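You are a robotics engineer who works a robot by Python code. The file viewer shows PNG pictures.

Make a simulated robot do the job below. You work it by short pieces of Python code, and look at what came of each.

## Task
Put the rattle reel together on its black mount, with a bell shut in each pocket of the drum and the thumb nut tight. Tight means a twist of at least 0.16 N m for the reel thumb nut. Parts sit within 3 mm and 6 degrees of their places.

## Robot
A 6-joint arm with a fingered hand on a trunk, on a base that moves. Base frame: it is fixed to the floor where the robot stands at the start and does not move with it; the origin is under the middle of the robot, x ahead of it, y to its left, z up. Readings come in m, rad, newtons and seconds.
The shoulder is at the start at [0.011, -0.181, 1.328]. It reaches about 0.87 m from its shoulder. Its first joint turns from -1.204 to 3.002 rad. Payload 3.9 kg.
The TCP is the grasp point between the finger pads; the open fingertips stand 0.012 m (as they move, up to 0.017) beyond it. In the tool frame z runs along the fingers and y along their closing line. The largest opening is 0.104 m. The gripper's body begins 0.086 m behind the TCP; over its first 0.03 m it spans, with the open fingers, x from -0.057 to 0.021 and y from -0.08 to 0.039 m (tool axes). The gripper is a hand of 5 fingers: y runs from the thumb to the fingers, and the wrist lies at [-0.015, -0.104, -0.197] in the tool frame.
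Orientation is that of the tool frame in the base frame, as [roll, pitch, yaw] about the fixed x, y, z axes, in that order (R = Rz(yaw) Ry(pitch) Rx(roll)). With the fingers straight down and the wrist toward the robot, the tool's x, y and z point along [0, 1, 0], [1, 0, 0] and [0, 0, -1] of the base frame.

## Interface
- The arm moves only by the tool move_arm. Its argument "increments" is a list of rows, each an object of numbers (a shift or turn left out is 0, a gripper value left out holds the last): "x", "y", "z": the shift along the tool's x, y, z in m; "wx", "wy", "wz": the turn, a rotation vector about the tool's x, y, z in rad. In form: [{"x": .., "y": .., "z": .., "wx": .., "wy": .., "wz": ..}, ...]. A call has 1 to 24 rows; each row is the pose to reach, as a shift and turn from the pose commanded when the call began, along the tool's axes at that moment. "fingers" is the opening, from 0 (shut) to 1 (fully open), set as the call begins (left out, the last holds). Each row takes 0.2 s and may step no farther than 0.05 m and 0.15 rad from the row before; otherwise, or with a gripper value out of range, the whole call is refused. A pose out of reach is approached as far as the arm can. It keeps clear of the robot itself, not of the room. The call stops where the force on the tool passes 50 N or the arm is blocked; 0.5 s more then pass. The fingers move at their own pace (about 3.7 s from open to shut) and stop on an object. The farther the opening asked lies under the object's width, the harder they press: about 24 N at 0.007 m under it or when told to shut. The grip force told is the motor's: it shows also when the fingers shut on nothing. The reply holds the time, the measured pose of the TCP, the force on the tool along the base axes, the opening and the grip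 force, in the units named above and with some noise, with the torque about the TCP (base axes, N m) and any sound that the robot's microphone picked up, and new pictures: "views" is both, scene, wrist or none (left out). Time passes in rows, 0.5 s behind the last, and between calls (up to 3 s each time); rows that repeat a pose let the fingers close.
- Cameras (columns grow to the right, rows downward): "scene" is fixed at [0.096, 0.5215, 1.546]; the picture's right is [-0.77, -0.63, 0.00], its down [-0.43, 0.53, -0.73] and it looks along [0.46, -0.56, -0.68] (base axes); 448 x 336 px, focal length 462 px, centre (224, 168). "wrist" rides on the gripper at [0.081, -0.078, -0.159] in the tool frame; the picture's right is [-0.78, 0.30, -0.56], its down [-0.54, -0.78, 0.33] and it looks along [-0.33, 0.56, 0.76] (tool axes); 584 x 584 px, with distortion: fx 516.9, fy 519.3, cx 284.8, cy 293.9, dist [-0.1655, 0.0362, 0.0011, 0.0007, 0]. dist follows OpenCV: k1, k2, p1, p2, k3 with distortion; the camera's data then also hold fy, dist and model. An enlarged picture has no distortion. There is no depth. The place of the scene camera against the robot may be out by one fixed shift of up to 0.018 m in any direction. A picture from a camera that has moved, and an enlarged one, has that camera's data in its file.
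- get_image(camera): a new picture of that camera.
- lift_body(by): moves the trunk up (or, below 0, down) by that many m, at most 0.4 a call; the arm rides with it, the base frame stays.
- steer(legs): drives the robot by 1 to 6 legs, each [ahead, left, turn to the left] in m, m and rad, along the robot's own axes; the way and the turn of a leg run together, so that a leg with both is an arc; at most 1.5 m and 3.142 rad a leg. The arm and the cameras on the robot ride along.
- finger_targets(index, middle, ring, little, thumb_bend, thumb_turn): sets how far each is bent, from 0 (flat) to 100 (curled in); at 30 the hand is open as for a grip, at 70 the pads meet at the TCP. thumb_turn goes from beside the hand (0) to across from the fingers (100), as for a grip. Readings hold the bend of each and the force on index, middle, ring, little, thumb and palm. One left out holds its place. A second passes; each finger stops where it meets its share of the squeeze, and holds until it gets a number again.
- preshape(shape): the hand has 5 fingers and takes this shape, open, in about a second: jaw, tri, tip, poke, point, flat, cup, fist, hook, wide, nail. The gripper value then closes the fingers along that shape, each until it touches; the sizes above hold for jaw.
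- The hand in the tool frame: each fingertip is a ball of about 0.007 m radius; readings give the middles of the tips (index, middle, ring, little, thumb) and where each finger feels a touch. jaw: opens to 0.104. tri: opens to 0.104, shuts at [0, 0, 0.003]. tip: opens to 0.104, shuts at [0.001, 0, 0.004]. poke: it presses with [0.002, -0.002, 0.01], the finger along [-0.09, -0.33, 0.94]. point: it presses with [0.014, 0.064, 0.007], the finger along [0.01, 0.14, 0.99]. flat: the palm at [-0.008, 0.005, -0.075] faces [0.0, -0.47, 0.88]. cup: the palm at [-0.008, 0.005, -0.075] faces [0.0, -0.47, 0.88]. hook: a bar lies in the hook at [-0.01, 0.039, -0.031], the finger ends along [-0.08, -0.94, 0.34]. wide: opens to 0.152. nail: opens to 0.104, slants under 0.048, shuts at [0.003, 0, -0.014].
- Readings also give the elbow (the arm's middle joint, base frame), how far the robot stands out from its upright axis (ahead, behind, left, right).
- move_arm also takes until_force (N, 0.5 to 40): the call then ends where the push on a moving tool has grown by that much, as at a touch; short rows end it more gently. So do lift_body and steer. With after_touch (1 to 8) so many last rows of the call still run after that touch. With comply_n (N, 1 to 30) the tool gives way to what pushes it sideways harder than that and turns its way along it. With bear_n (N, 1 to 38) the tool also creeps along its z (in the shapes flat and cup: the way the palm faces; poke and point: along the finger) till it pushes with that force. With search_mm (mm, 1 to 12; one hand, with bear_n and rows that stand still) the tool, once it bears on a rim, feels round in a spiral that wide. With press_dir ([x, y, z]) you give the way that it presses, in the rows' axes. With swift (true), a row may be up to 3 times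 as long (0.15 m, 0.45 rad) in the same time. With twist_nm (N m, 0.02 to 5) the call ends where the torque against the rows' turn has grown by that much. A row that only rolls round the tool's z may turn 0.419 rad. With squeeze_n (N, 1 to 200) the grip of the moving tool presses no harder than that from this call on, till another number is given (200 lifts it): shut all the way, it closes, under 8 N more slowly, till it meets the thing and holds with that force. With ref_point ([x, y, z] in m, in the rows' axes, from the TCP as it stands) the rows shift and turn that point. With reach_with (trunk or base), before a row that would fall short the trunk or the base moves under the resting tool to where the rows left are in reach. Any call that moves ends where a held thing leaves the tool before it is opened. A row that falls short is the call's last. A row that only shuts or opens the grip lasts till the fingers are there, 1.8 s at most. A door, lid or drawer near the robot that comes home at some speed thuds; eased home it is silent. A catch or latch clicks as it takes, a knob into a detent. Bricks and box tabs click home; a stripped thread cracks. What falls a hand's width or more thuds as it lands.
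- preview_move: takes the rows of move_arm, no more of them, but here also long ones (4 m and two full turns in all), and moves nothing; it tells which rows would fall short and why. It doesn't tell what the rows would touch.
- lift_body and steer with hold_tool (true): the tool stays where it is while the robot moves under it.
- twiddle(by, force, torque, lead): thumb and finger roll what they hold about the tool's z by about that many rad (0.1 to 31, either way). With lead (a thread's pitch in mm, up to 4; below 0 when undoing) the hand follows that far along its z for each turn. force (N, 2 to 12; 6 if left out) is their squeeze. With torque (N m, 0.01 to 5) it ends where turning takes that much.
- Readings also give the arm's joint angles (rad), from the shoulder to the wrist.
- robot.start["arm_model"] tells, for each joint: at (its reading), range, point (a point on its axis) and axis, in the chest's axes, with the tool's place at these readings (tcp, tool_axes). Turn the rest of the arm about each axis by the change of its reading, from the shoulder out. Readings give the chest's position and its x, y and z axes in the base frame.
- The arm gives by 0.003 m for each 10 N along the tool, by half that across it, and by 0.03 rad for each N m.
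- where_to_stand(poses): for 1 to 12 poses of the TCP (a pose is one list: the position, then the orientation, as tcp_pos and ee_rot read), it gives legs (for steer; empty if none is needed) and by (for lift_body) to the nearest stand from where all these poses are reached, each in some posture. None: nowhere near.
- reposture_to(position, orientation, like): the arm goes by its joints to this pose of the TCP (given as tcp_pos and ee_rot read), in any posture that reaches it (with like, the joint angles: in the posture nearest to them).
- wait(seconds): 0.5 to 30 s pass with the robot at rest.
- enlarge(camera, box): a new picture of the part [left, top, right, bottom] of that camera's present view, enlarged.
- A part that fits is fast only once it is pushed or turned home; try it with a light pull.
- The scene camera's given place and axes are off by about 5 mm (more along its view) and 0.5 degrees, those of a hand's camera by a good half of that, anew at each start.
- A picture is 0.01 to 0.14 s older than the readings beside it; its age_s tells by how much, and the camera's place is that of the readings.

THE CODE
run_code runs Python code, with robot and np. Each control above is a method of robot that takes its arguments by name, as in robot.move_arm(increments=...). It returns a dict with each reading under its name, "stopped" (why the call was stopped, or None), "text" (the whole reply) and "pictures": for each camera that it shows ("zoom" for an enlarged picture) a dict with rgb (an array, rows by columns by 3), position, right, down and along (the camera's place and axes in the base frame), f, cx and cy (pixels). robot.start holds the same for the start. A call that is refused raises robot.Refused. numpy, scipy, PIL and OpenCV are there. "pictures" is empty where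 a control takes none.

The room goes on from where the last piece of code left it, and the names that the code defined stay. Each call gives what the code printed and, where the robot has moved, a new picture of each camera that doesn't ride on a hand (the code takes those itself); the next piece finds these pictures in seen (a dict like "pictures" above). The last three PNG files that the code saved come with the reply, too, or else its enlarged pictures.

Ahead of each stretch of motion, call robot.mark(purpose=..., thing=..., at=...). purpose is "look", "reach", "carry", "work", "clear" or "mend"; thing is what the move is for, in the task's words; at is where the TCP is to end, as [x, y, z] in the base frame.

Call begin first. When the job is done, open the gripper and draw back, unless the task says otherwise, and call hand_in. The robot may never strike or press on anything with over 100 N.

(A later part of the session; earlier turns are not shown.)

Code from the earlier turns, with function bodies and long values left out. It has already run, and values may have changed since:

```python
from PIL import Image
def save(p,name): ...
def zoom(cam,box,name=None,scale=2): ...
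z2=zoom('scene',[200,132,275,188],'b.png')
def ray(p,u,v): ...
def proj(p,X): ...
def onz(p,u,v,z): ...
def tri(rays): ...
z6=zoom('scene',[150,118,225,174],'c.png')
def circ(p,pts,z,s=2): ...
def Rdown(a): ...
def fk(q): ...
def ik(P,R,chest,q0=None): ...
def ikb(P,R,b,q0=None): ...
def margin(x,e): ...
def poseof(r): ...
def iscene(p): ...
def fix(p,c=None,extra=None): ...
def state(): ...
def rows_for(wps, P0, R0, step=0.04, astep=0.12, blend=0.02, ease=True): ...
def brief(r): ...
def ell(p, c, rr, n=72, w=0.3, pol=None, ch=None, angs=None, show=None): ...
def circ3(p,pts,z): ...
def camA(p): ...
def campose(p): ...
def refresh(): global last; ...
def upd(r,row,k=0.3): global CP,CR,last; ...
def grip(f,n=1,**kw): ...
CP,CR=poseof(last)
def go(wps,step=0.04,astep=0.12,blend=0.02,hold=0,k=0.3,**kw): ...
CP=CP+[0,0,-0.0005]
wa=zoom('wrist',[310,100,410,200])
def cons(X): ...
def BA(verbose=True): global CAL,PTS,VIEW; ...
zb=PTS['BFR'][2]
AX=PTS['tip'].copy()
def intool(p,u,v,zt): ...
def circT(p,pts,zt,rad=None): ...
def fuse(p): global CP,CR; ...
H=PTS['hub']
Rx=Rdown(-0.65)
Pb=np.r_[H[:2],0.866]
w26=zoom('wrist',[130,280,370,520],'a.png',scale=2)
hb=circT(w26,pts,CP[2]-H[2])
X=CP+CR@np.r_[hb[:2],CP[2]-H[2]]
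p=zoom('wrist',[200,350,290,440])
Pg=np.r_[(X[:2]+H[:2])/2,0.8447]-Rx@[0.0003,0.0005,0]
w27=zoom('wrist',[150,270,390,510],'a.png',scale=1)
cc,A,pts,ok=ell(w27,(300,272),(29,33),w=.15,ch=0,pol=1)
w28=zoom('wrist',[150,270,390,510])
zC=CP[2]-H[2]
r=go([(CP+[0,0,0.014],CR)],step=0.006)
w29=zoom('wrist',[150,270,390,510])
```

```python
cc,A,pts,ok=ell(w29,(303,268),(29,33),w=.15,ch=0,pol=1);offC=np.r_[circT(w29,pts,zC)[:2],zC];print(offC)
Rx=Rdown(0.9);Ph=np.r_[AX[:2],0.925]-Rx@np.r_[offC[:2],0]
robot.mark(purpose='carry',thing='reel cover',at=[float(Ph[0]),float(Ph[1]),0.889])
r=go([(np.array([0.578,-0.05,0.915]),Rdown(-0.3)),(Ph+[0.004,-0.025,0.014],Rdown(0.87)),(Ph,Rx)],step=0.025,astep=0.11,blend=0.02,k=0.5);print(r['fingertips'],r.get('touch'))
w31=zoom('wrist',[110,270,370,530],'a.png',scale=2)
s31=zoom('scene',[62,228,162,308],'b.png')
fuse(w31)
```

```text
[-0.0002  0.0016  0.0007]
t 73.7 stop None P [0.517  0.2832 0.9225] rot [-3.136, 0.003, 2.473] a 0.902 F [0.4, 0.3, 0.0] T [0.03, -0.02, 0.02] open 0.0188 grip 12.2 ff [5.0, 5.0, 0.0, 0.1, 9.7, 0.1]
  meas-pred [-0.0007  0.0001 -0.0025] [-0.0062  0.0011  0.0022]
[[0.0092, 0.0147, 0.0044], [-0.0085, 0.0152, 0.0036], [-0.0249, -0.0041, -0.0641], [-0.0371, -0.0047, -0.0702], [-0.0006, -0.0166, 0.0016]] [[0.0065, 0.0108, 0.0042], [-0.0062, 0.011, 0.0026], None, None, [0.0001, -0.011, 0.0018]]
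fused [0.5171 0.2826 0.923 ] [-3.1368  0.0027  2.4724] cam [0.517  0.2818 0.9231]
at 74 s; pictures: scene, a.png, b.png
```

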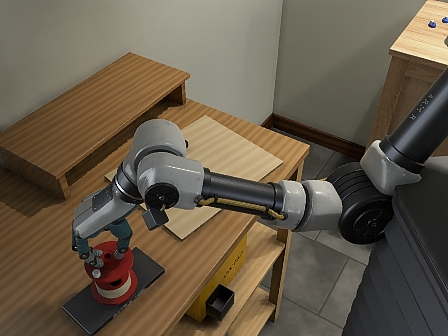

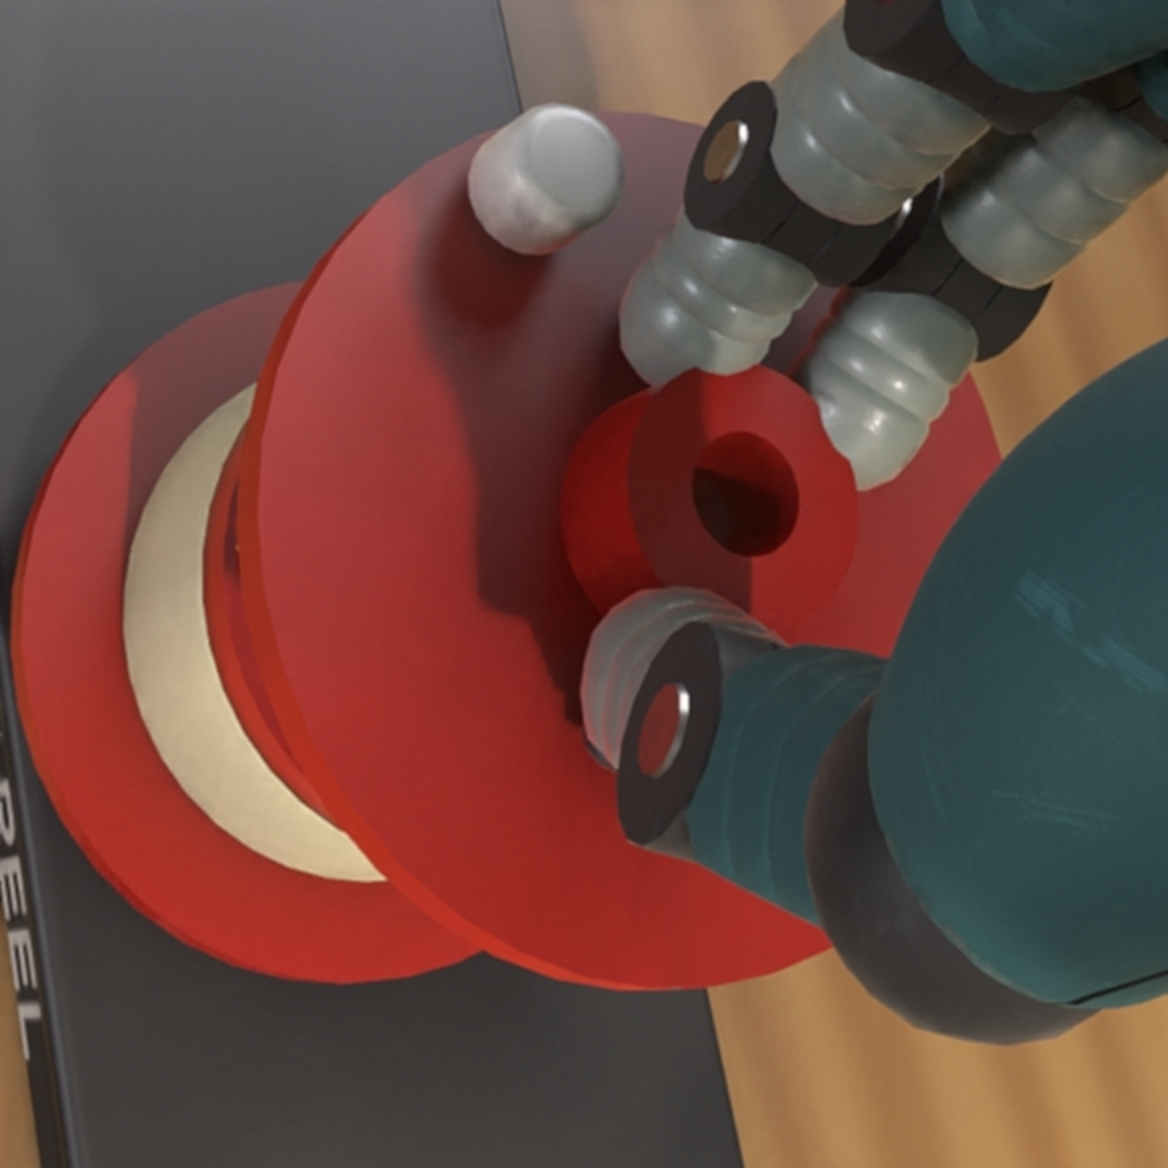

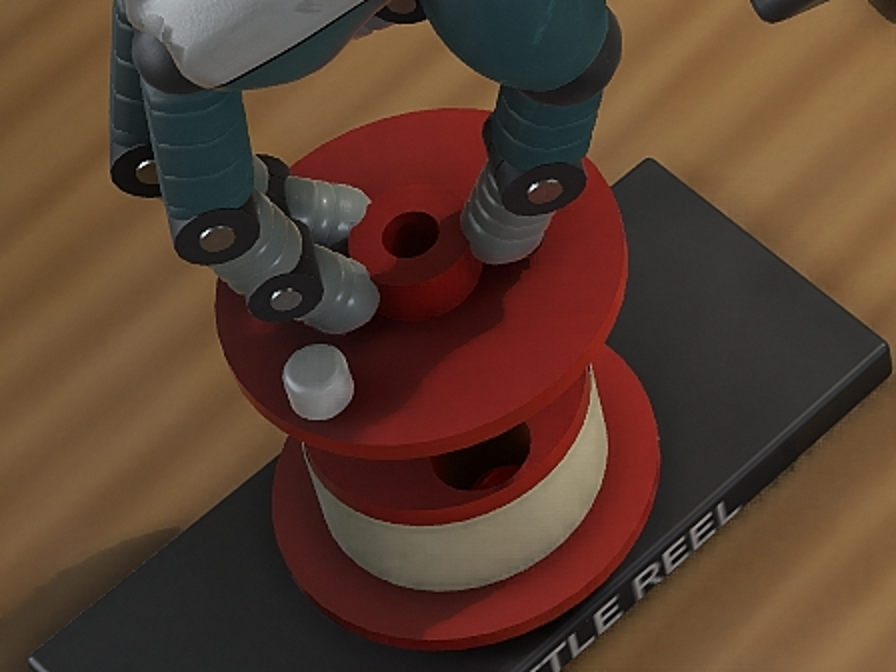

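```python
cc,A,pts,ok=ell(w31,(746/2,493/2),(26,31),w=.15,ch=0,pol=1);hb=circT(w31,pts,zC);print(ok,hb,CP+CR@np.r_[hb[:2],zC])
pl=circT(w31,np.array([(258,510),(290,330),(400,183),(640,113),(990,425),(800,951),(690,987),(330,785),(450,912)])/2,zC+0.0126);print('plate',pl,CP+CR@np.r_[pl[:2],zC+.0126])
hf=CP[2]-(PTS['col'][2]+0.004)
fl=circT(w31,np.array([(21,625),(270,286),(150,346),(420,973),(340,981),(60,800),(60,462)])/2,hf,0.04);print('flange',fl,CP+CR@np.r_[fl[:2],hf])
cs,A,pts,ok=ell(s31,(411/2,234/2),(14,11.5),w=.2,ch=0,pol=1);hs=circ3(s31,pts,CP[2]-zC);print(ok,hs,AX)
print('plate',circ3(s31,np.array([(216,305),(627,235),(460,108),(385,446),(310,143),(560,368),(262,402)])/2,CP[2]-zC-.0126))
```

```text
1.0 [-0.0006  0.0014  0.0055  0.    ] [0.5184 0.2834 0.9223]
plate [-0.0006  0.0016  0.0399  0.0003] [0.5186 0.2835 0.9097]
flange [0.0001 0.004  0.04   0.0002] [0.5194 0.2854 0.8411]
1.0 [0.5175 0.2828 0.0055 0.0001] [0.5189 0.2842 0.9004]
plate [0.5179 0.2819 0.04   0.0011]
at 74 s; pictures: none, as the robot has not moved
```

```python
Pc=np.r_[CP[:2]+[0.0011,0.0015],0.8862]
robot.mark(purpose='carry',thing='reel cover',at=[float(Pc[0]),float(Pc[1]),0.8885])
r=go([(np.r_[Pc[:2],CP[2]-0.003],Rx),(Pc,Rx)],step=0.004,blend=0,until_force=4);print(r['fingertips'],r.get('touch'))
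w32=zoom('wrist',[110,270,370,530],'a.png',scale=1)
s32=zoom('scene',[76,248,151,308],'b.png')
```

```text
t 76.7 stop stopped in row 11: the force on the tool changed by as much as was asked; the commanded pose now lies on the row's line, as far along as the tool got P [0.5188 0.2848 0.8893] rot [3.139, 0.004, 2.474] a 0.903 F [-1.2, -0.5, -0.3] T [0.01, 0.02, 0.02] open 0.0189 grip 12.6 ff [5.3, 4.9, 0.0, 0.0, 9.9, 0.0]
  > stopped in row 11: the force on the tool changed by as much as was asked; the commanded pose now lies on the row's line, as far along as the tool got
[[0.0085, 0.0164, 0.0035], [-0.0085, 0.0152, 0.0036], [-0.0249, -0.0041, -0.0641], [-0.0371, -0.0047, -0.0702], [0.0006, -0.0168, 0.0023]] [[0.0061, 0.0115, 0.0039], [-0.0071, 0.0108, 0.0025], None, None, [0.001, -0.0112, 0.0027]]
at 77 s; pictures: scene, a.png, b.png
```

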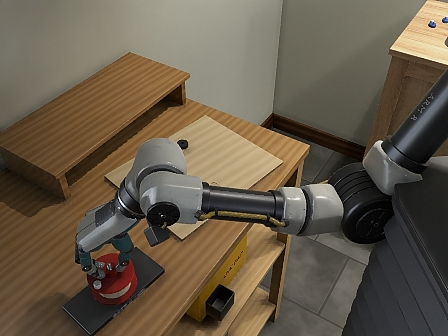

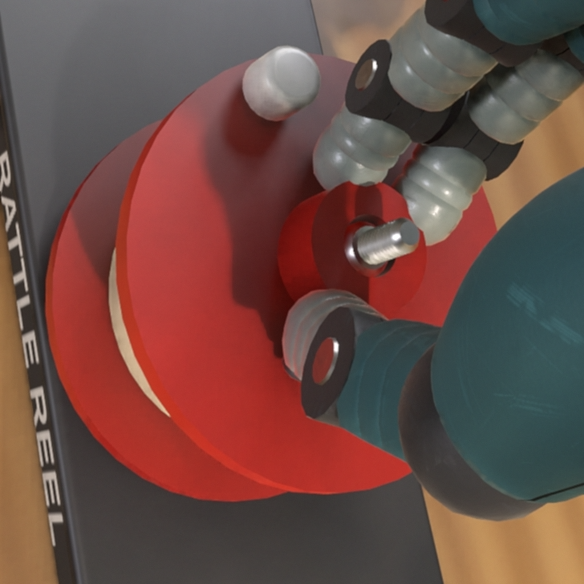

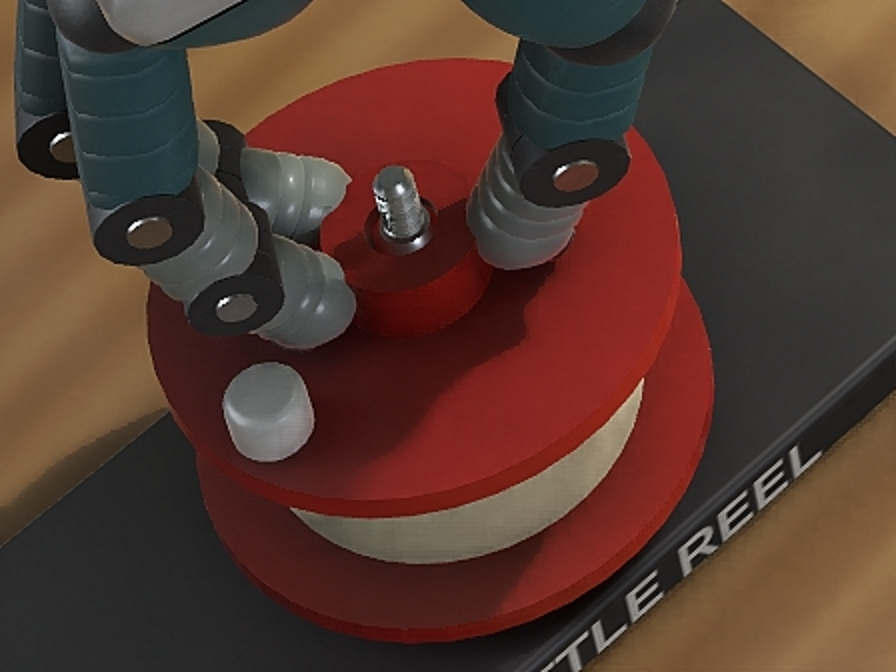

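```python
w33=zoom('wrist',[245,340,325,420],'c.png',scale=2);fuse(w33)
print('tip in tool',intool(w32,406,237,CP[2]-AX[2]),CP+CR@intool(w32,406,237,CP[2]-AX[2]))
Pq=np.array([0.525,0.268,0.93])
robot.mark(purpose='clear',thing='reel cover',at=Pq.tolist())
rows=[{}]+rows_for([(np.r_[CP[:2],0.92],CR),(Pq,CR)],CP,CR,step=0.025,blend=0.01)
r=robot.move_arm(increments=rows,fingers=0.36);brief(r);upd(r,rows[-1])
N=PTS['nut'];Rx=Rdown(0.6);Pb=np.r_[N[:2],0.864]
robot.mark(purpose='reach',thing='thumb nut',at=[float(Pb[0]),float(Pb[1]),0.84])
r=robot.preshape(shape='tip');brief(r);upd(r,{});print(r['fingertips'])
r=go([(np.array([0.6,0.11,0.925]),Rdown(0.76)),(Pb+[-0.008,0.017,0.02],Rx),(Pb,Rx)],step=0.036,blend=0.015,fingers=0.39,k=0.5);print(r['fingertips'])
w34=zoom('wrist',[160,290,370,500],'a.png',scale=2)
s34=zoom('scene',[145,108,220,164],'b.png')
fuse(w34)
```

```text
fused [0.5184 0.285  0.8893] [3.1399 0.0042 2.4738] cam [0.5179 0.2853 0.8893]
tip in tool [ 0.0002  0.0002 -0.0111] [0.5184 0.2852 0.9004]
t 78.9 stop None P [0.5261 0.2682 0.9303] rot [3.138, 0.004, 2.474] a 0.903 F [0.1, -0.5, 0.8] T [-0.01, 0.01, 0.02] open 0.0388 grip 0.1 ff [0.1, 0.0, 0.1, 0.0, 0.0, 0.0]
  meas-pred [0.0011 0.0002 0.0003] [ 0.0016 -0.001   0.0003]
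t 79.8 stop None P [0.5259 0.2679 0.93  ] rot [3.139, 0.004, 2.474] a 0.903 F [0.3, -0.1, 0.7] T [-0.01, -0.02, 0.02] open 0.0951 grip 0.1 ff [0.0, 0.0, 0.0, 0.0, 0.0, 0.0]
  meas-pred [ 0.0006 -0.0002 -0.0001] [ 0.0003 -0.0001  0.0002]
[[0.0008, 0.0551, 0.0032], [-0.0092, -0.0033, -0.0436], [-0.0242, -0.0065, -0.0553], [-0.0373, -0.0077, -0.0618], [-0.0004, -0.0595, 0.0027]]
t 83.5 stop None P [ 0.6875 -0.0773  0.8631] rot [-3.137, -0.001, 2.168] a 0.597 F [0.3, -0.1, -0.1] T [0.0, 0.0, -0.01] open 0.0413 grip 0.1 ff [0.1, 0.0, 0.0, 0.1, 0.0, 0.0]
  meas-pred [-0.0021 -0.0007 -0.0009] [-0.0018  0.0044 -0.0028]
[[0.0002, 0.0269, 0.0043], [-0.009, -0.0043, -0.0473], [-0.0242, -0.0065, -0.0553], [-0.0364, -0.0077, -0.0615], [-0.0004, -0.0283, 0.0027]]
fused [ 0.6878 -0.0776  0.8629] [-3.1379 -0.0006  2.1679] cam [ 0.6876 -0.0783  0.8623]
at 84 s; pictures: scene, c.png, a.png, b.png
```

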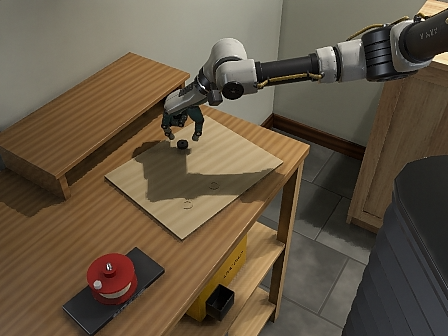

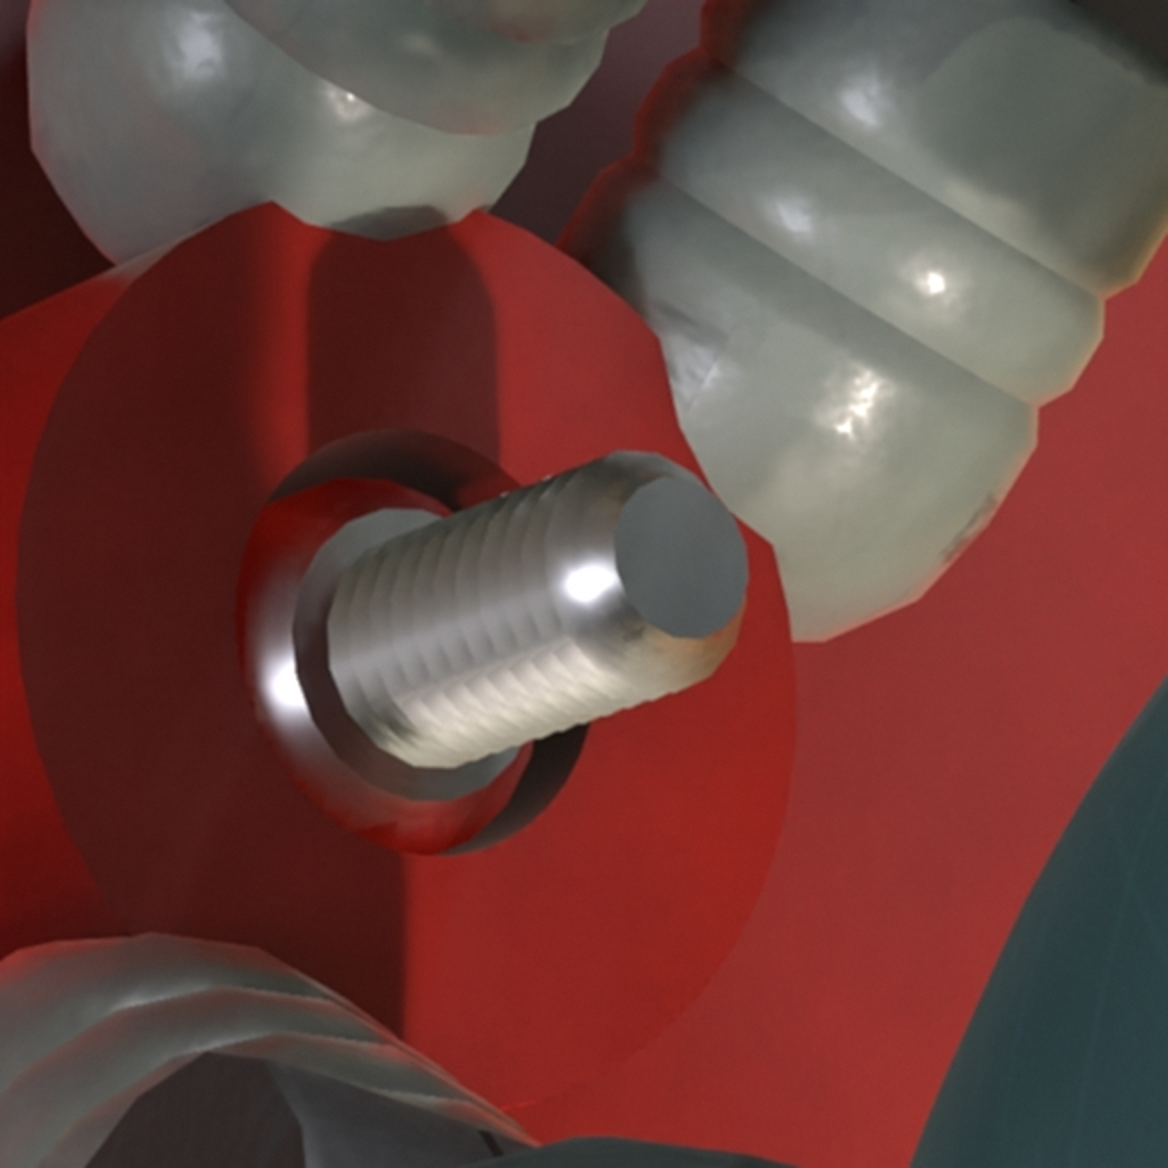

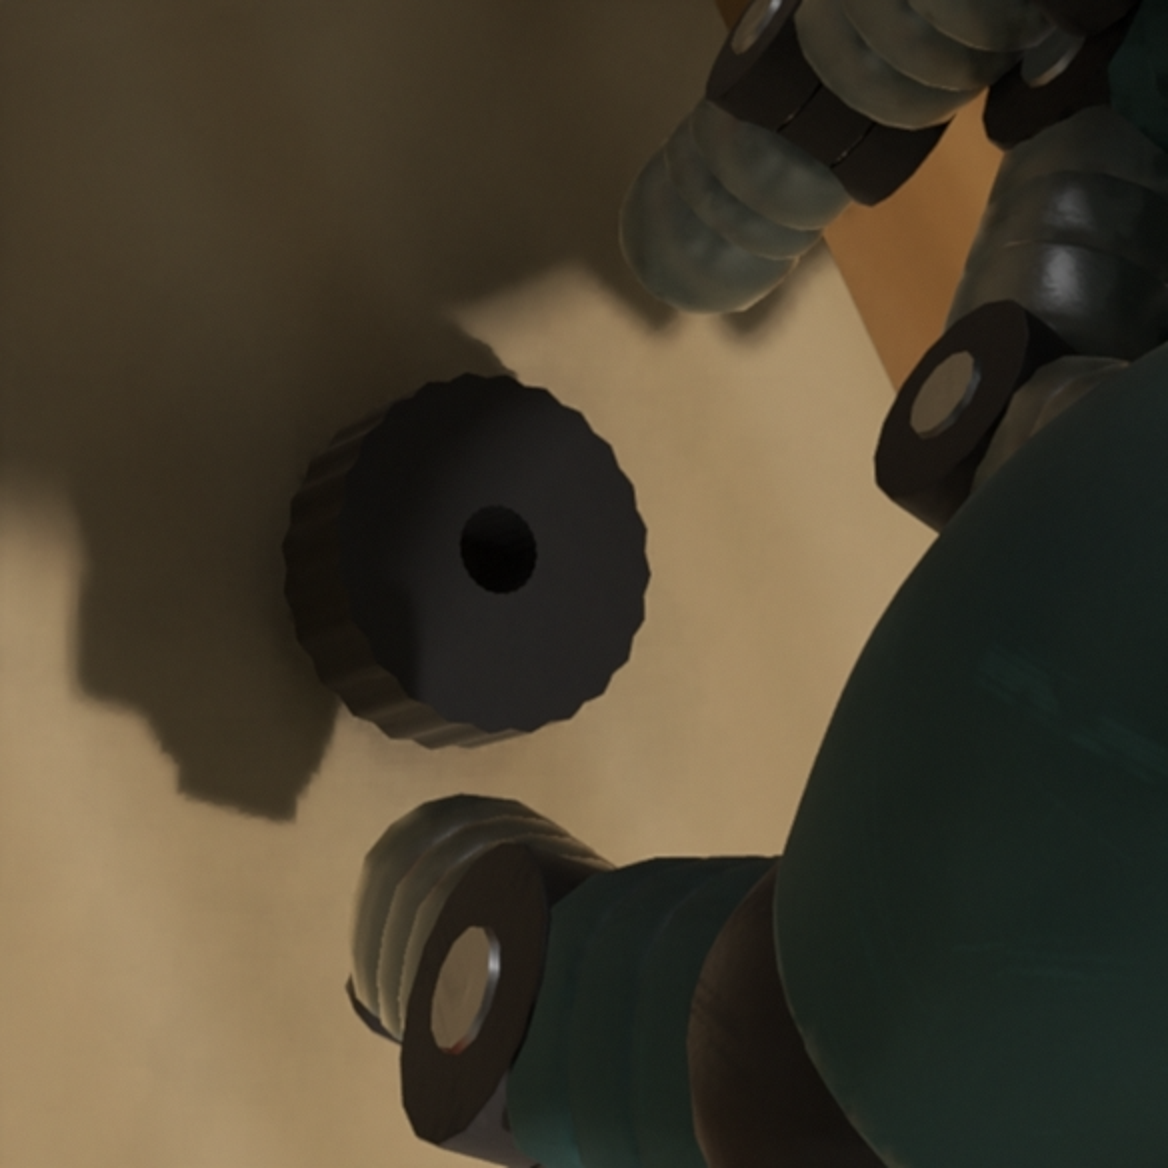

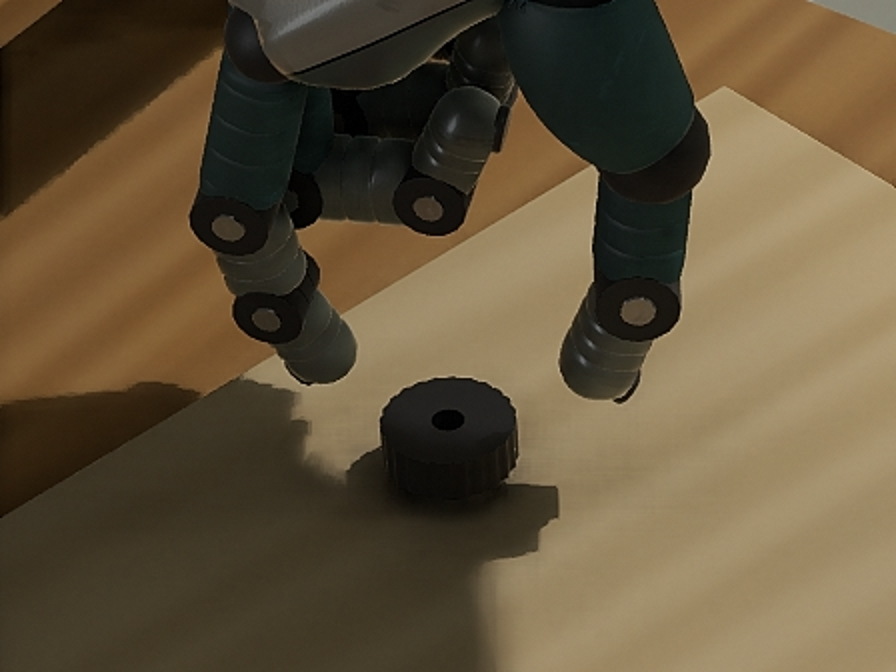

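```python
hN=CP[2]-N[2]
cc,A,pts,ok=ell(w34,(499/2,549/2),(19,22),w=.15,pol=1);nb=circT(w34,pts,hN);X=CP+CR@np.r_[nb[:2],hN];print(ok,nb,X,N)
print(circT(w34,np.array([(650,573),(470,373),(512,376),(582,413),(634,483),(630,660),(571,719),(487,731),(408,697)])/2,hN))
print(tri([ray(fix(w34),*cc),ray(fix(z6),388.5/2,300.5/2),ray(fix(wa),334,289.5)]))
Pg=np.r_[X[:2],0.8401]-Rx@[0.0,-0.0003,0]
robot.mark(purpose='reach',thing='thumb nut',at=Pg.tolist())
r=go([(Pg+[0,0,0.012],Rx),(Pg,Rx)],step=0.005,blend=0.004,until_force=2.5);print(r.get('touch'),r['fingertips'])
w35=zoom('wrist',[180,290,380,490],'a.png',scale=1);fuse(w35)
u=proj(fix(w35),np.r_[X[:2],N[2]])[0];print(u)
cc,A,pts,ok=ell(w35,u,(22,25),w=.5,pol=1);print(cc,ok,circT(w35,pts,CP[2]-N[2]))
s35=zoom('scene',[76,248,151,308],'b.png')
```

```text
1.0 [-0.0008  0.0031  0.0033  0.    ] [ 0.6907 -0.0766  0.8408] [ 0.6896 -0.0766  0.8408]
[-0.0008  0.0032  0.0137  0.0001]
(array([ 0.6901, -0.077 ,  0.8409]), [np.float64(0.00021450404562594187), np.float64(0.00042658870493376136), np.float64(0.0003419719855551294)])
t 85.6 stop None P [ 0.6904 -0.0758  0.8403] rot [3.138, -0.004, 2.167] a 0.596 F [-1.2, 1.1, 1.8] T [0.01, 0.0, 0.0] open 0.0416 grip 0.1 ff [0.8, 0.0, 0.0, 0.0, 1.0, 0.0]
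  meas-pred [-0.0006  0.0006  0.0002] [ 0.0053 -0.0007 -0.0038]
[[0.0032, 0.0286, 0.012], None, None, None, [0.0037, -0.0319, 0.0115]] [[0.0002, 0.0269, 0.0043], [-0.009, -0.0043, -0.0473], [-0.0242, -0.0065, -0.0553], [-0.0364, -0.0077, -0.0615], [-0.0004, -0.0283, 0.0027]]
fused [ 0.6907 -0.0759  0.8401] [ 3.1388 -0.0033  2.1675] cam [ 0.6909 -0.076   0.8399]
[278.7089 279.4343]
[274.9486 280.5413] 1.0 [-0.0001 -0.0008  0.0033  0.0001]
at 86 s; pictures: scene, a.png, b.png
```

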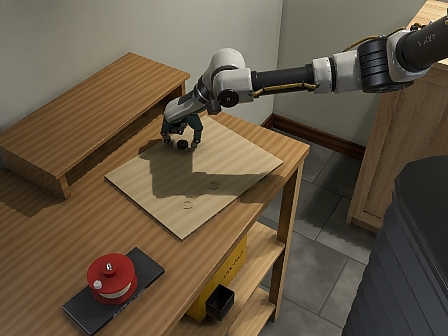

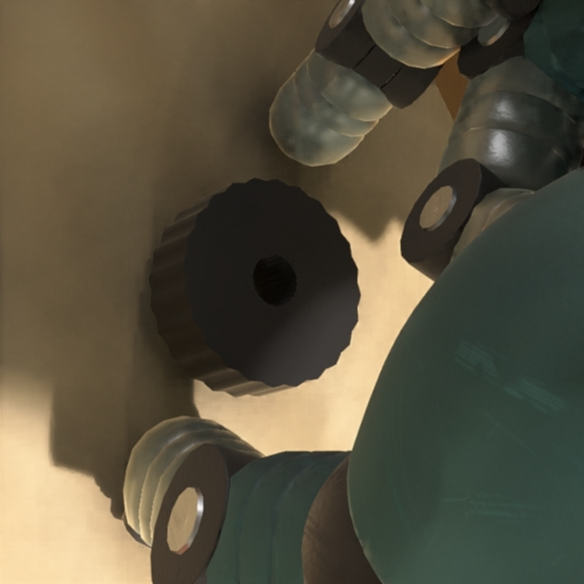

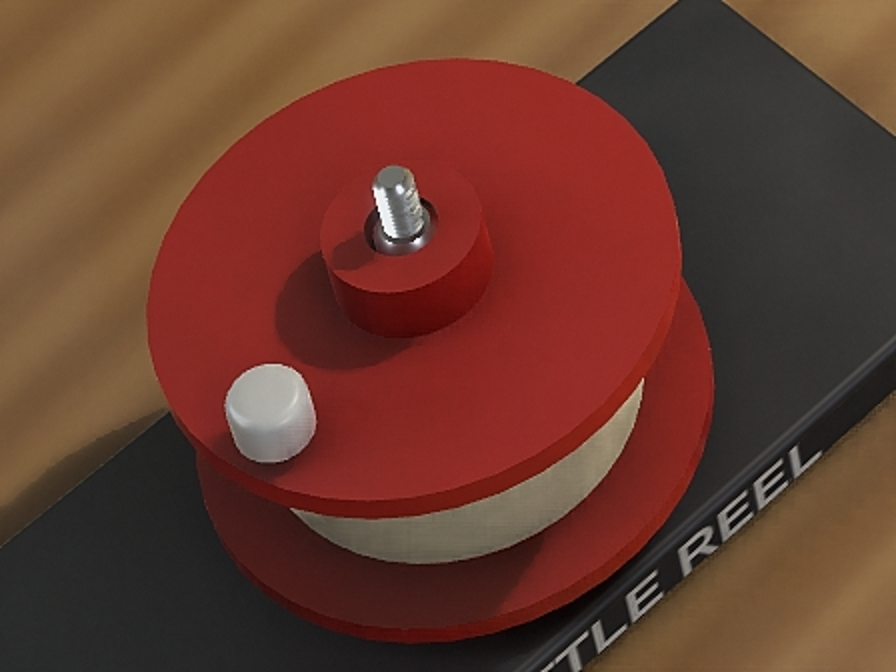

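```python
row={'x':0.0005,'y':-0.0007,'z':-0.0008}
r=robot.move_arm(increments=[row]*5,fingers=0.17,squeeze_n=8);brief(r);upd(r,row);print(r['fingertips'],r.get('touch'))
w36=zoom('wrist',[210,325,340,455])
robot.mark(purpose='carry',thing='thumb nut',at=[0.519,0.284,0.912])
r=go([(CP+[0,0,0.014],CR)],step=0.006);print(r['fingertips'],r.get('touch'))
w37=zoom('wrist',[210,325,340,455])
def gam(a,g=0.6): return np.clip((np.asarray(a)/255.)**g*255,0,255).astype(np.uint8)
Image.fromarray(gam(np.hstack([w36['rgb'],w37['rgb']]))).save('a.png')
s37=zoom('scene',[145,108,220,164],'b.png')
```

```text
t 87.0 stop None P [ 0.6896 -0.0773  0.84  ] rot [3.139, -0.003, 2.165] a 0.594 F [-0.3, -0.1, 1.4] T [0.01, -0.01, -0.04] open 0.0249 grip 7.8 ff [6.6, 0.0, 0.1, 0.0, 6.6, 0.1]
  meas-pred [-0.0002 -0.0014 -0.0009] [-0.0004  0.     -0.0025]
[[0.001, 0.0186, 0.0036], [-0.0082, -0.0044, -0.0556], [-0.0254, -0.0071, -0.0636], [-0.0365, -0.0067, -0.0685], [0.0, -0.0189, 0.0024]] [[0.0012, 0.0144, 0.0042], None, None, None, [-0.0008, -0.014, 0.0027]]
t 88.1 stop None P [ 0.6902 -0.0766  0.8525] rot [3.137, -0.002, 2.167] a 0.596 F [-0.4, 0.4, 0.0] T [0.0, -0.01, -0.03] open 0.0239 grip 8.1 ff [6.1, 0.0, 0.0, 0.1, 6.0, 0.1]
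  meas-pred [ 0.0005 -0.0003 -0.0021] [ 0.     -0.0022  0.0003]
[[0.001, 0.0186, 0.0036], [-0.008, -0.0032, -0.0584], [-0.0254, -0.0049, -0.065], [-0.0369, -0.0065, -0.0703], [0.0001, -0.0183, 0.0031]] [[0.0014, 0.0144, 0.004], None, None, None, [-0.0014, -0.0136, 0.0033]]
at 88 s; pictures: scene, a.png, b.png
```

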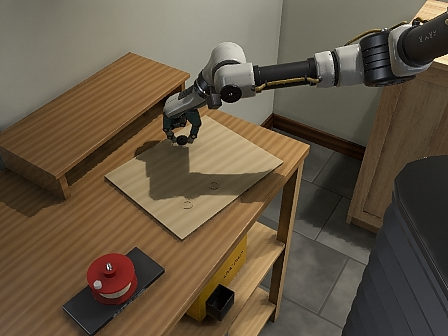

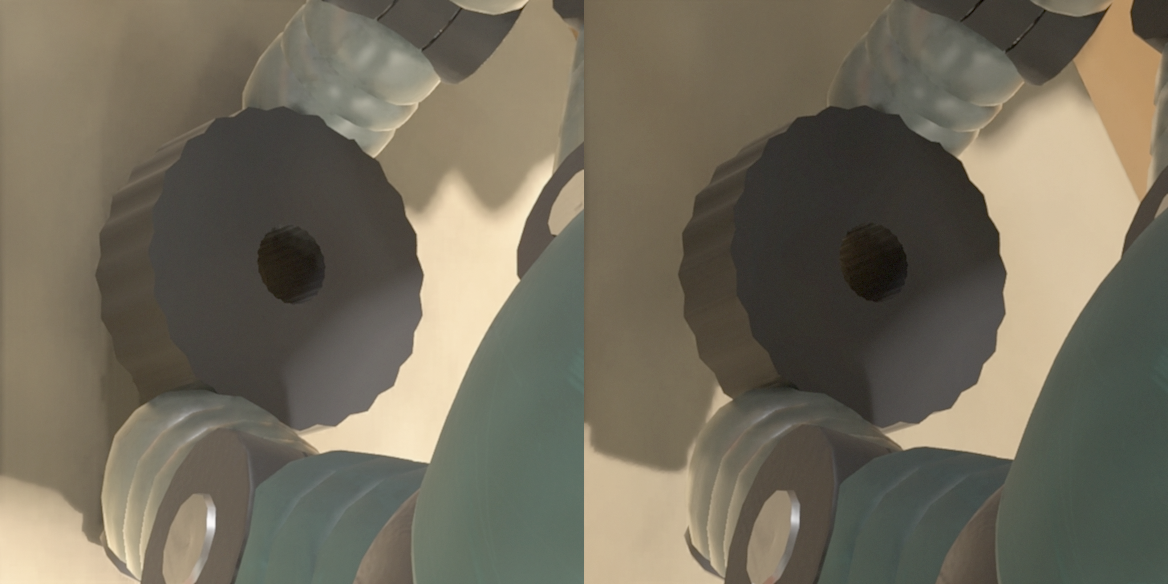

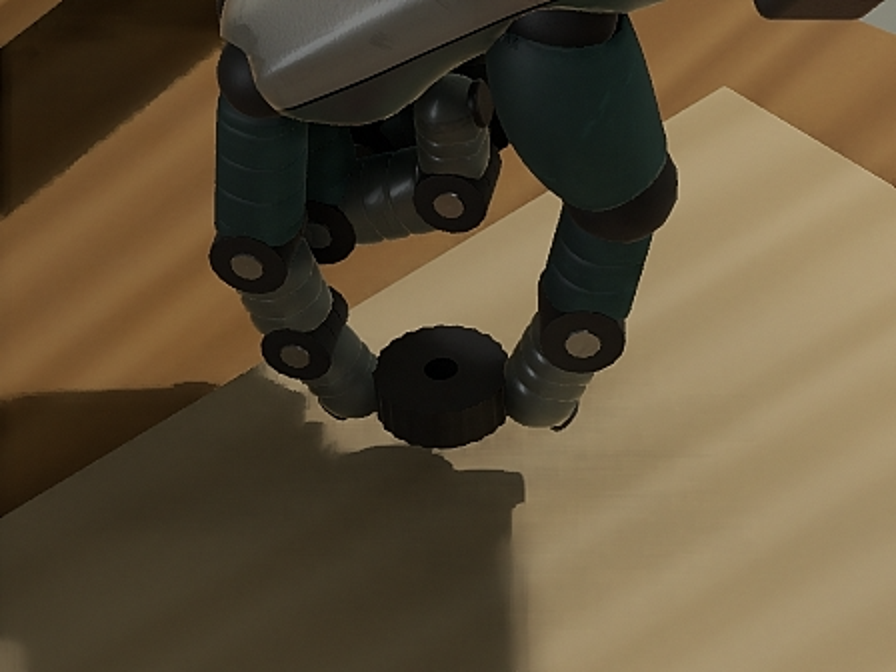

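```python
zN=-0.0018
cc,A,pts,ok=ell(w37,(290,262),(33,38),w=.15,pol=1);offN=np.r_[circT(w37,pts,zN)[:2],zN];print(ok,offN)
Rx=Rdown(1.3);Ph=np.r_[AX[:2],0.921]-Rx@np.r_[offN[:2],0]
robot.mark(purpose='carry',thing='thumb nut',at=[float(Ph[0]),float(Ph[1]),0.911])
r=go([(np.array([0.655,0.0,0.905]),Rdown(0.75)),(Ph+[0.011,-0.023,0.013],Rdown(1.28)),(Ph,Rx)],step=0.027,astep=0.11,blend=0.02,k=0.5);print(r['fingertips'],r.get('touch'))
w38=zoom('wrist',[170,310,340,480],'a.png',scale=2)
s38=zoom('scene',[72,228,147,288],'b.png')
fuse(w38)
```

```text
0.9027777777777778 [ 0.0008  0.0002 -0.0018]
t 92.0 stop None P [0.5197 0.2843 0.9187] rot [-3.141, -0.003, 2.875] a 1.304 F [0.0, 0.2, 0.9] T [-0.01, -0.04, 0.01] open 0.025 grip 7.9 ff [6.9, 0.0, 0.0, 0.0, 6.8, 0.1]
  meas-pred [ 0.      0.0005 -0.0023] [0.0002 0.003  0.0042]
[[-0.0005, 0.0185, 0.0029], [-0.008, -0.0031, -0.0586], [-0.0253, -0.0038, -0.0645], [-0.0373, -0.0045, -0.0701], [0.0013, -0.0197, 0.0021]] [[0.0008, 0.0134, 0.0032], None, None, None, [0.0003, -0.013, 0.0027]]
fused [0.5197 0.2841 0.9197] [-3.1412 -0.0022  2.8743] cam [0.5196 0.2839 0.9205]
at 92 s; pictures: scene, a.png, b.png
```

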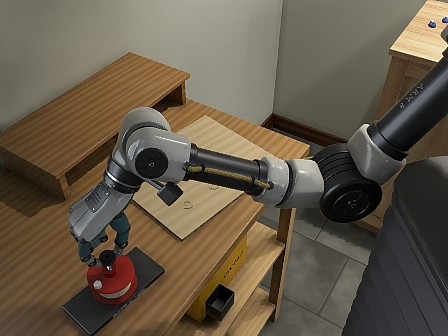

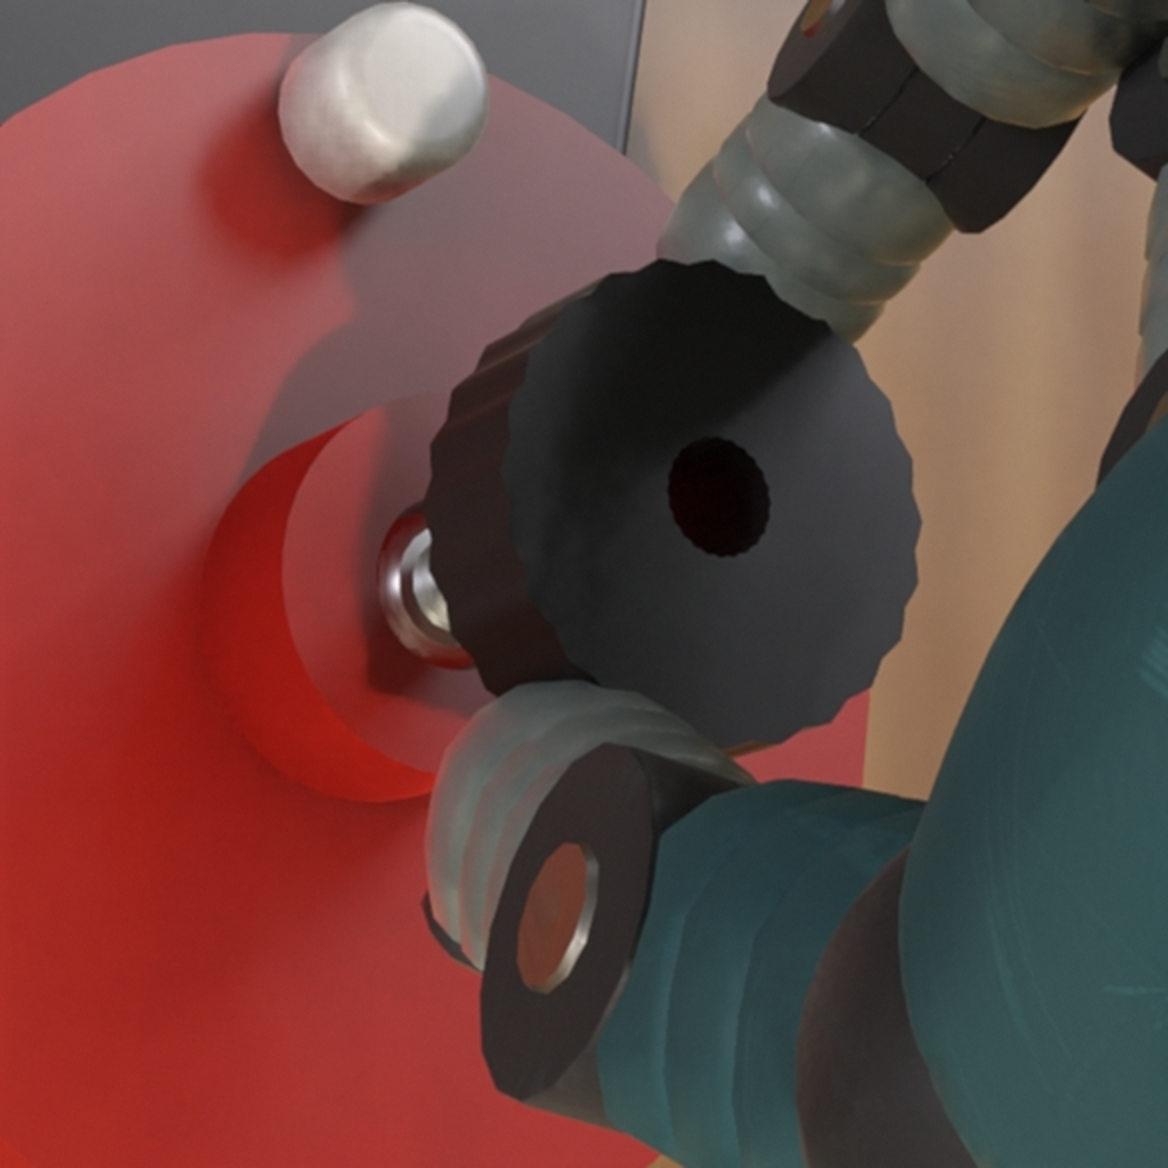

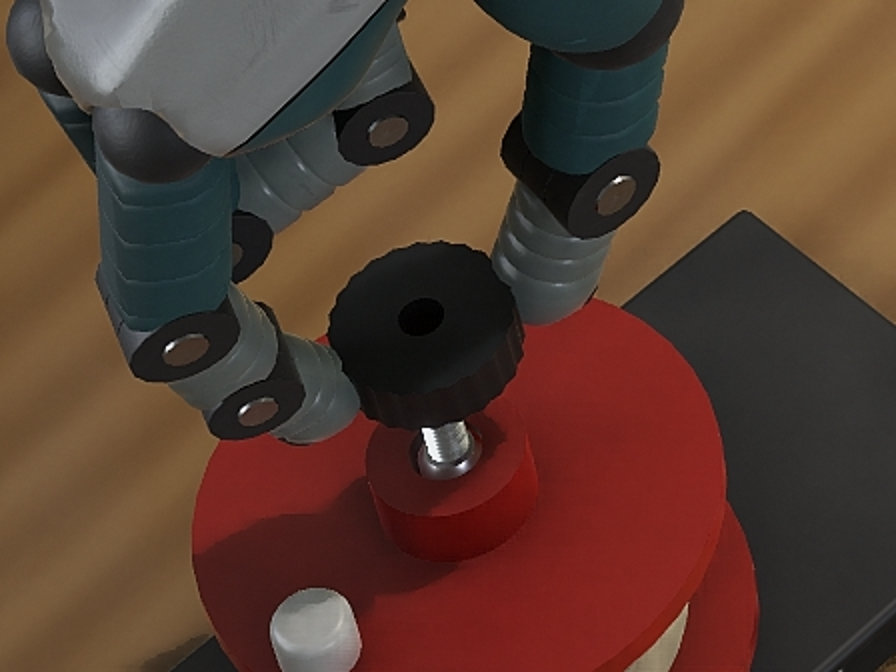

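```python
zh=PTS['sh'][2]-0.0003
hubS=circ3(s35,np.array([(321,240),(483,212),(390,292),(345,278),(450,272),(475,243)])/2,zh);print('hub by scene',hubS,'tip',onz(fix(s35),392/2,179/2,AX[2]))
cw,A,pts,ok=ell(w38,(719/2,496/2),(25,30),w=.15,pol=1);nw=circT(w38,pts,zN);Nw=CP+CR@np.r_[nw[:2],zN];print(ok,nw,Nw)
hw=circT(w38,np.array([(282,570),(295,497),(325,445),(365,411),(296,650),(330,712),(400,764),(433,773)])/2,CP[2]-zh,0.012);Hw=CP+CR@np.r_[hw[:2],CP[2]-zh];print(hw,Hw)
dW=Hw[:2]+(AX[:2]-hubS[:2])-Nw[:2]
cs,A,pts,ok=ell(s38,(421/2,317/2),(11.5,9.5),w=.2,pol=1);ns=circ3(s38,pts,CP[2]-zN);dS=AX[:2]-ns[:2];print(ok,ns)
print('dW',dW,'dS',dS)
def perp(p):
    d=AX[:2]-fix(p)['position'][:2];d/=np.linalg.norm(d);return np.array([-d[1],d[0]])
M=np.array([perp(w38),perp(s38)]);print('z-free',np.linalg.solve(M,[M[0]@dW,M[1]@dS]))
```

```text
hub by scene [0.5196 0.2843 0.012  0.0001] tip [0.5188 0.2843 0.9004]
1.0 [0.0009 0.0002 0.0033 0.    ] [0.5188 0.2846 0.9215]
[0.     0.0023 0.012  0.0001] [0.5202 0.2864 0.888 ]
1.0 [0.5181 0.2834 0.0033 0.    ]
dW [0.0007 0.0018] dS [0.0008 0.0008]
z-free [-0.0001  0.0013]
at 92 s; pictures: none, as the robot has not moved
```

```python
Pc=np.r_[CP[:2]+[0.0003,0.0012],0.906]
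robot.mark(purpose='carry',thing='thumb nut',at=[float(Pc[0]),float(Pc[1]),0.91])
r=go([(np.r_[Pc[:2],CP[2]-0.002],CR),(Pc,CR)],step=0.0015,blend=0,until_force=2.5);print(r['fingertips'],r.get('touch'))
w39=zoom('wrist',[170,310,340,480],'a.png',scale=2)
s39=zoom('scene',[72,234,147,294],'b.png')
fuse(w39)
```

```text
t 95.2 stop None P [0.5196 0.2853 0.907 ] rot [-3.141, -0.003, 2.875] a 1.304 F [0.0, -0.1, -2.1] T [-0.03, -0.01, -0.02] open 0.0237 grip 7.9 ff [6.0, 0.1, 0.1, 0.0, 6.7, 0.0]
  meas-pred [-0.0004  0.      0.001 ] [-0.      0.0008  0.0007]
[[-0.0005, 0.0185, 0.0029], [-0.008, -0.0031, -0.0586], [-0.0253, -0.0038, -0.0645], [-0.0373, -0.0045, -0.0701], [-0.0004, -0.019, 0.0032]] [[0.0004, 0.0126, 0.0026], None, None, None, [0.0001, -0.013, 0.003]]
fused [0.5196 0.285  0.9066] [-3.1405 -0.0029  2.8746] cam [0.5194 0.2845 0.9065]
at 95 s; pictures: scene, a.png, b.png
```

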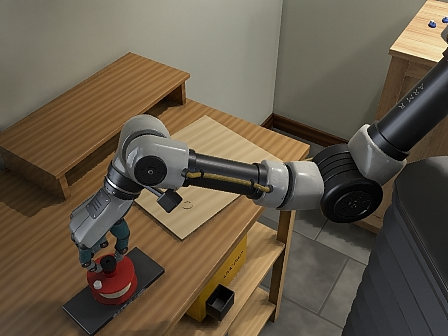

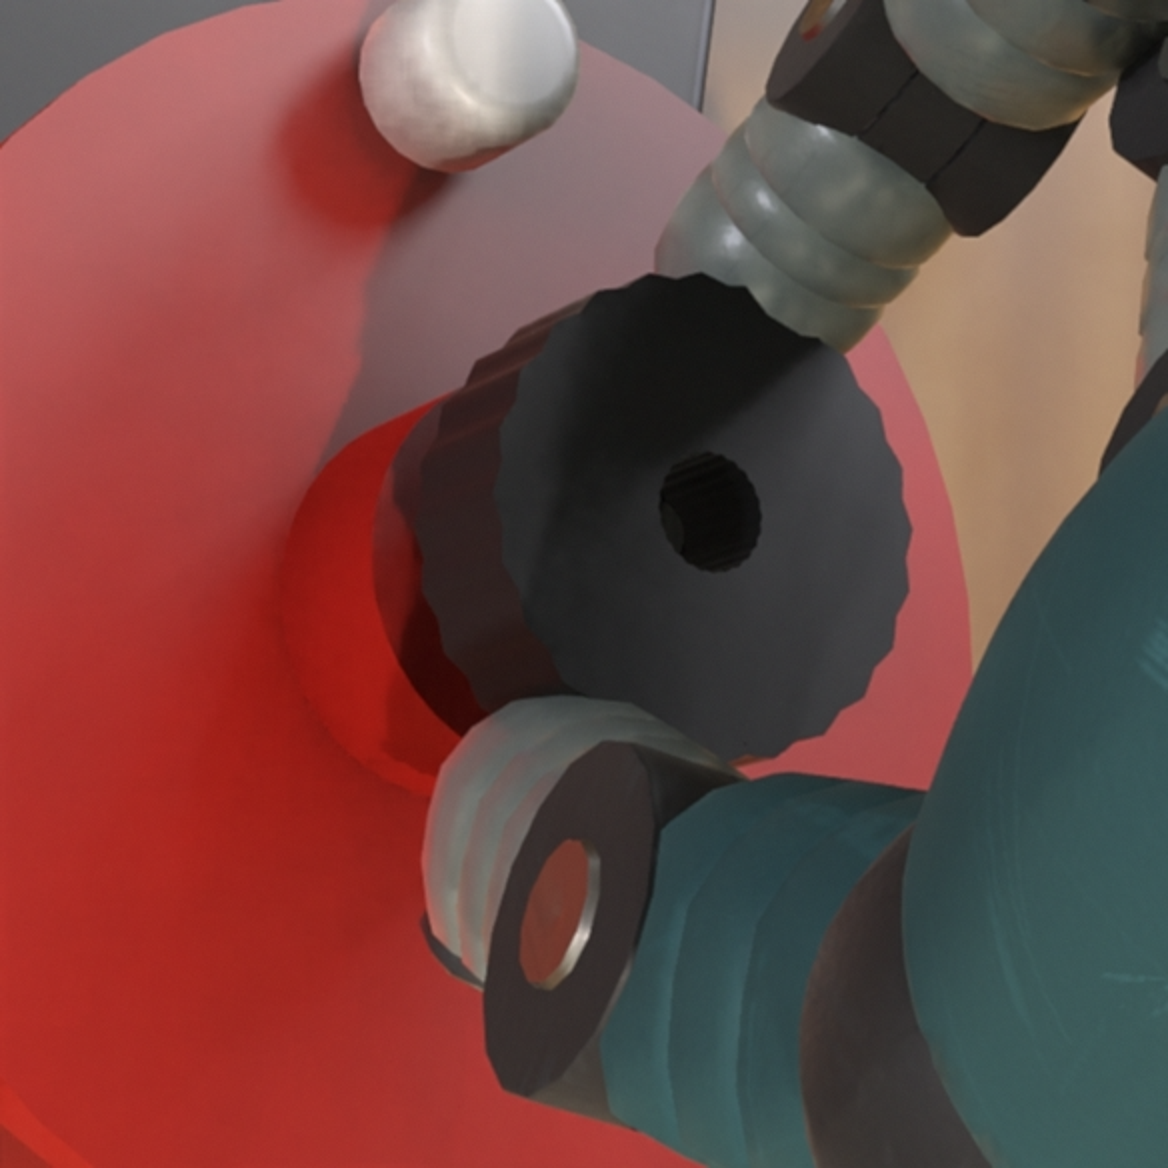

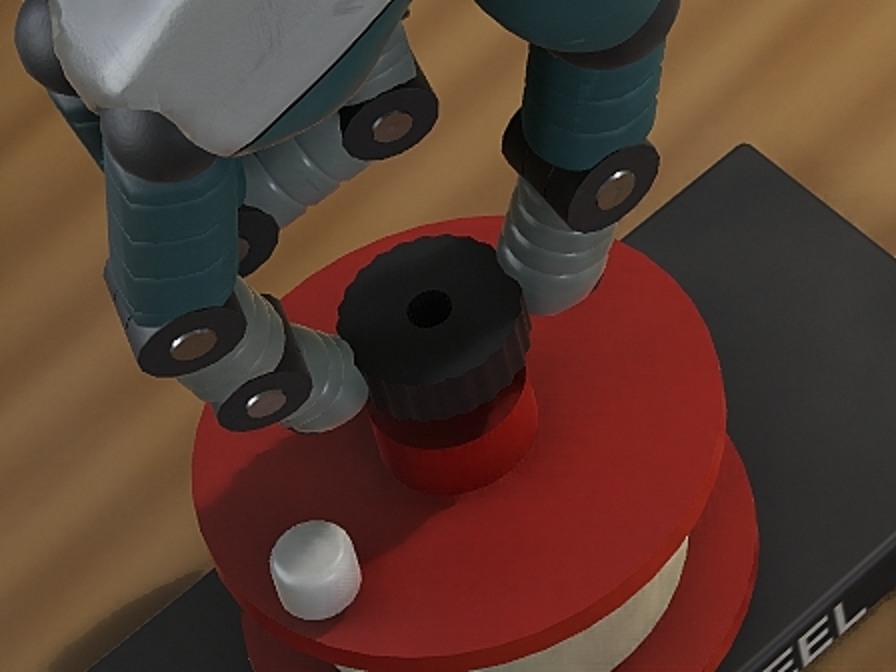

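```python
def nutz(p,c):
    cs,A,pts,ok=ell(p,c,(11.5,9.5),w=.3,pol=1)
    X,_=tri([ray(fix(p),*cs),(AX,np.array([0,0,1.]))]);print('nut top',X,_,ok,cs);return X[2],cs
z0,cs=nutz(s39,(429/2,309/2))
robot.mark(purpose='work',thing='thumb nut',at=[float(CP[0]),float(CP[1]),0.901])
r=robot.twiddle(by=6.28,lead=1.0,torque=0.2);print(r['text']);last=r
w40=zoom('wrist',[170,310,340,480],'a.png',scale=1)
s40=zoom('scene',[72,234,147,294],'b.png')
z1_,cs=nutz(s40,cs+[0,2])
```

```text
nut top [0.5189 0.2842 0.9069] [np.float64(7.308591017108801e-06), np.float64(7.308591016963235e-06)] 1.0 [214.7863 154.5502]
clock: 113.7
tcp_pos: [0.52, 0.2855, 0.9067]
ee_rot: [-3.141, -0.003, 2.873]
contact_force: [-0.9, 0.2, 0.5]
ft_torque: [0.01, 0.01, -0.02]
opening: 0.0301
grasp_force: 0.0
shape: tip
bend: [59.0, 95.0, 97.0, 98.0, 61.0, 100.0]
finger forces: [0.1, 0.1, 0.0, 0.0, 0.0, 0.0]
fingertips: [[0.0069, 0.0216, 0.0038], [-0.0084, -0.0031, -0.0508], [-0.0252, -0.0059, -0.0588], [-0.0359, -0.006, -0.0656], [-0.0072, -0.0219, 0.0029]]
joint angles: [0.449, -0.003, 0.0, 1.489, 0.295, -1.36, -0.473]
elbow: [0.2574, 0.0065, 1.0445]
trunk travel left (down, up): [-0.43, 0.027]
robot x, y, heading: [-0.0007, -0.0022, 0.806]
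stands out: [0.618, 0.308, 0.294, 0.288]
chest position: [-0.0174, -0.0217, 1.3279]
chest axes: [[0.6917, 0.7222, -0.0037], [-0.7222, 0.6917, 0.002], [0.004, 0.0013, 1.0]]
fingers rolled: 6.248
strokes: 9
nut top [0.5189 0.2842 0.9056] [np.float64(2.9375651610312697e-06), np.float64(2.9375651610251494e-06)] 1.0 [215.5984 157.199 ]
at 114 s; pictures: scene, a.png, b.png
```

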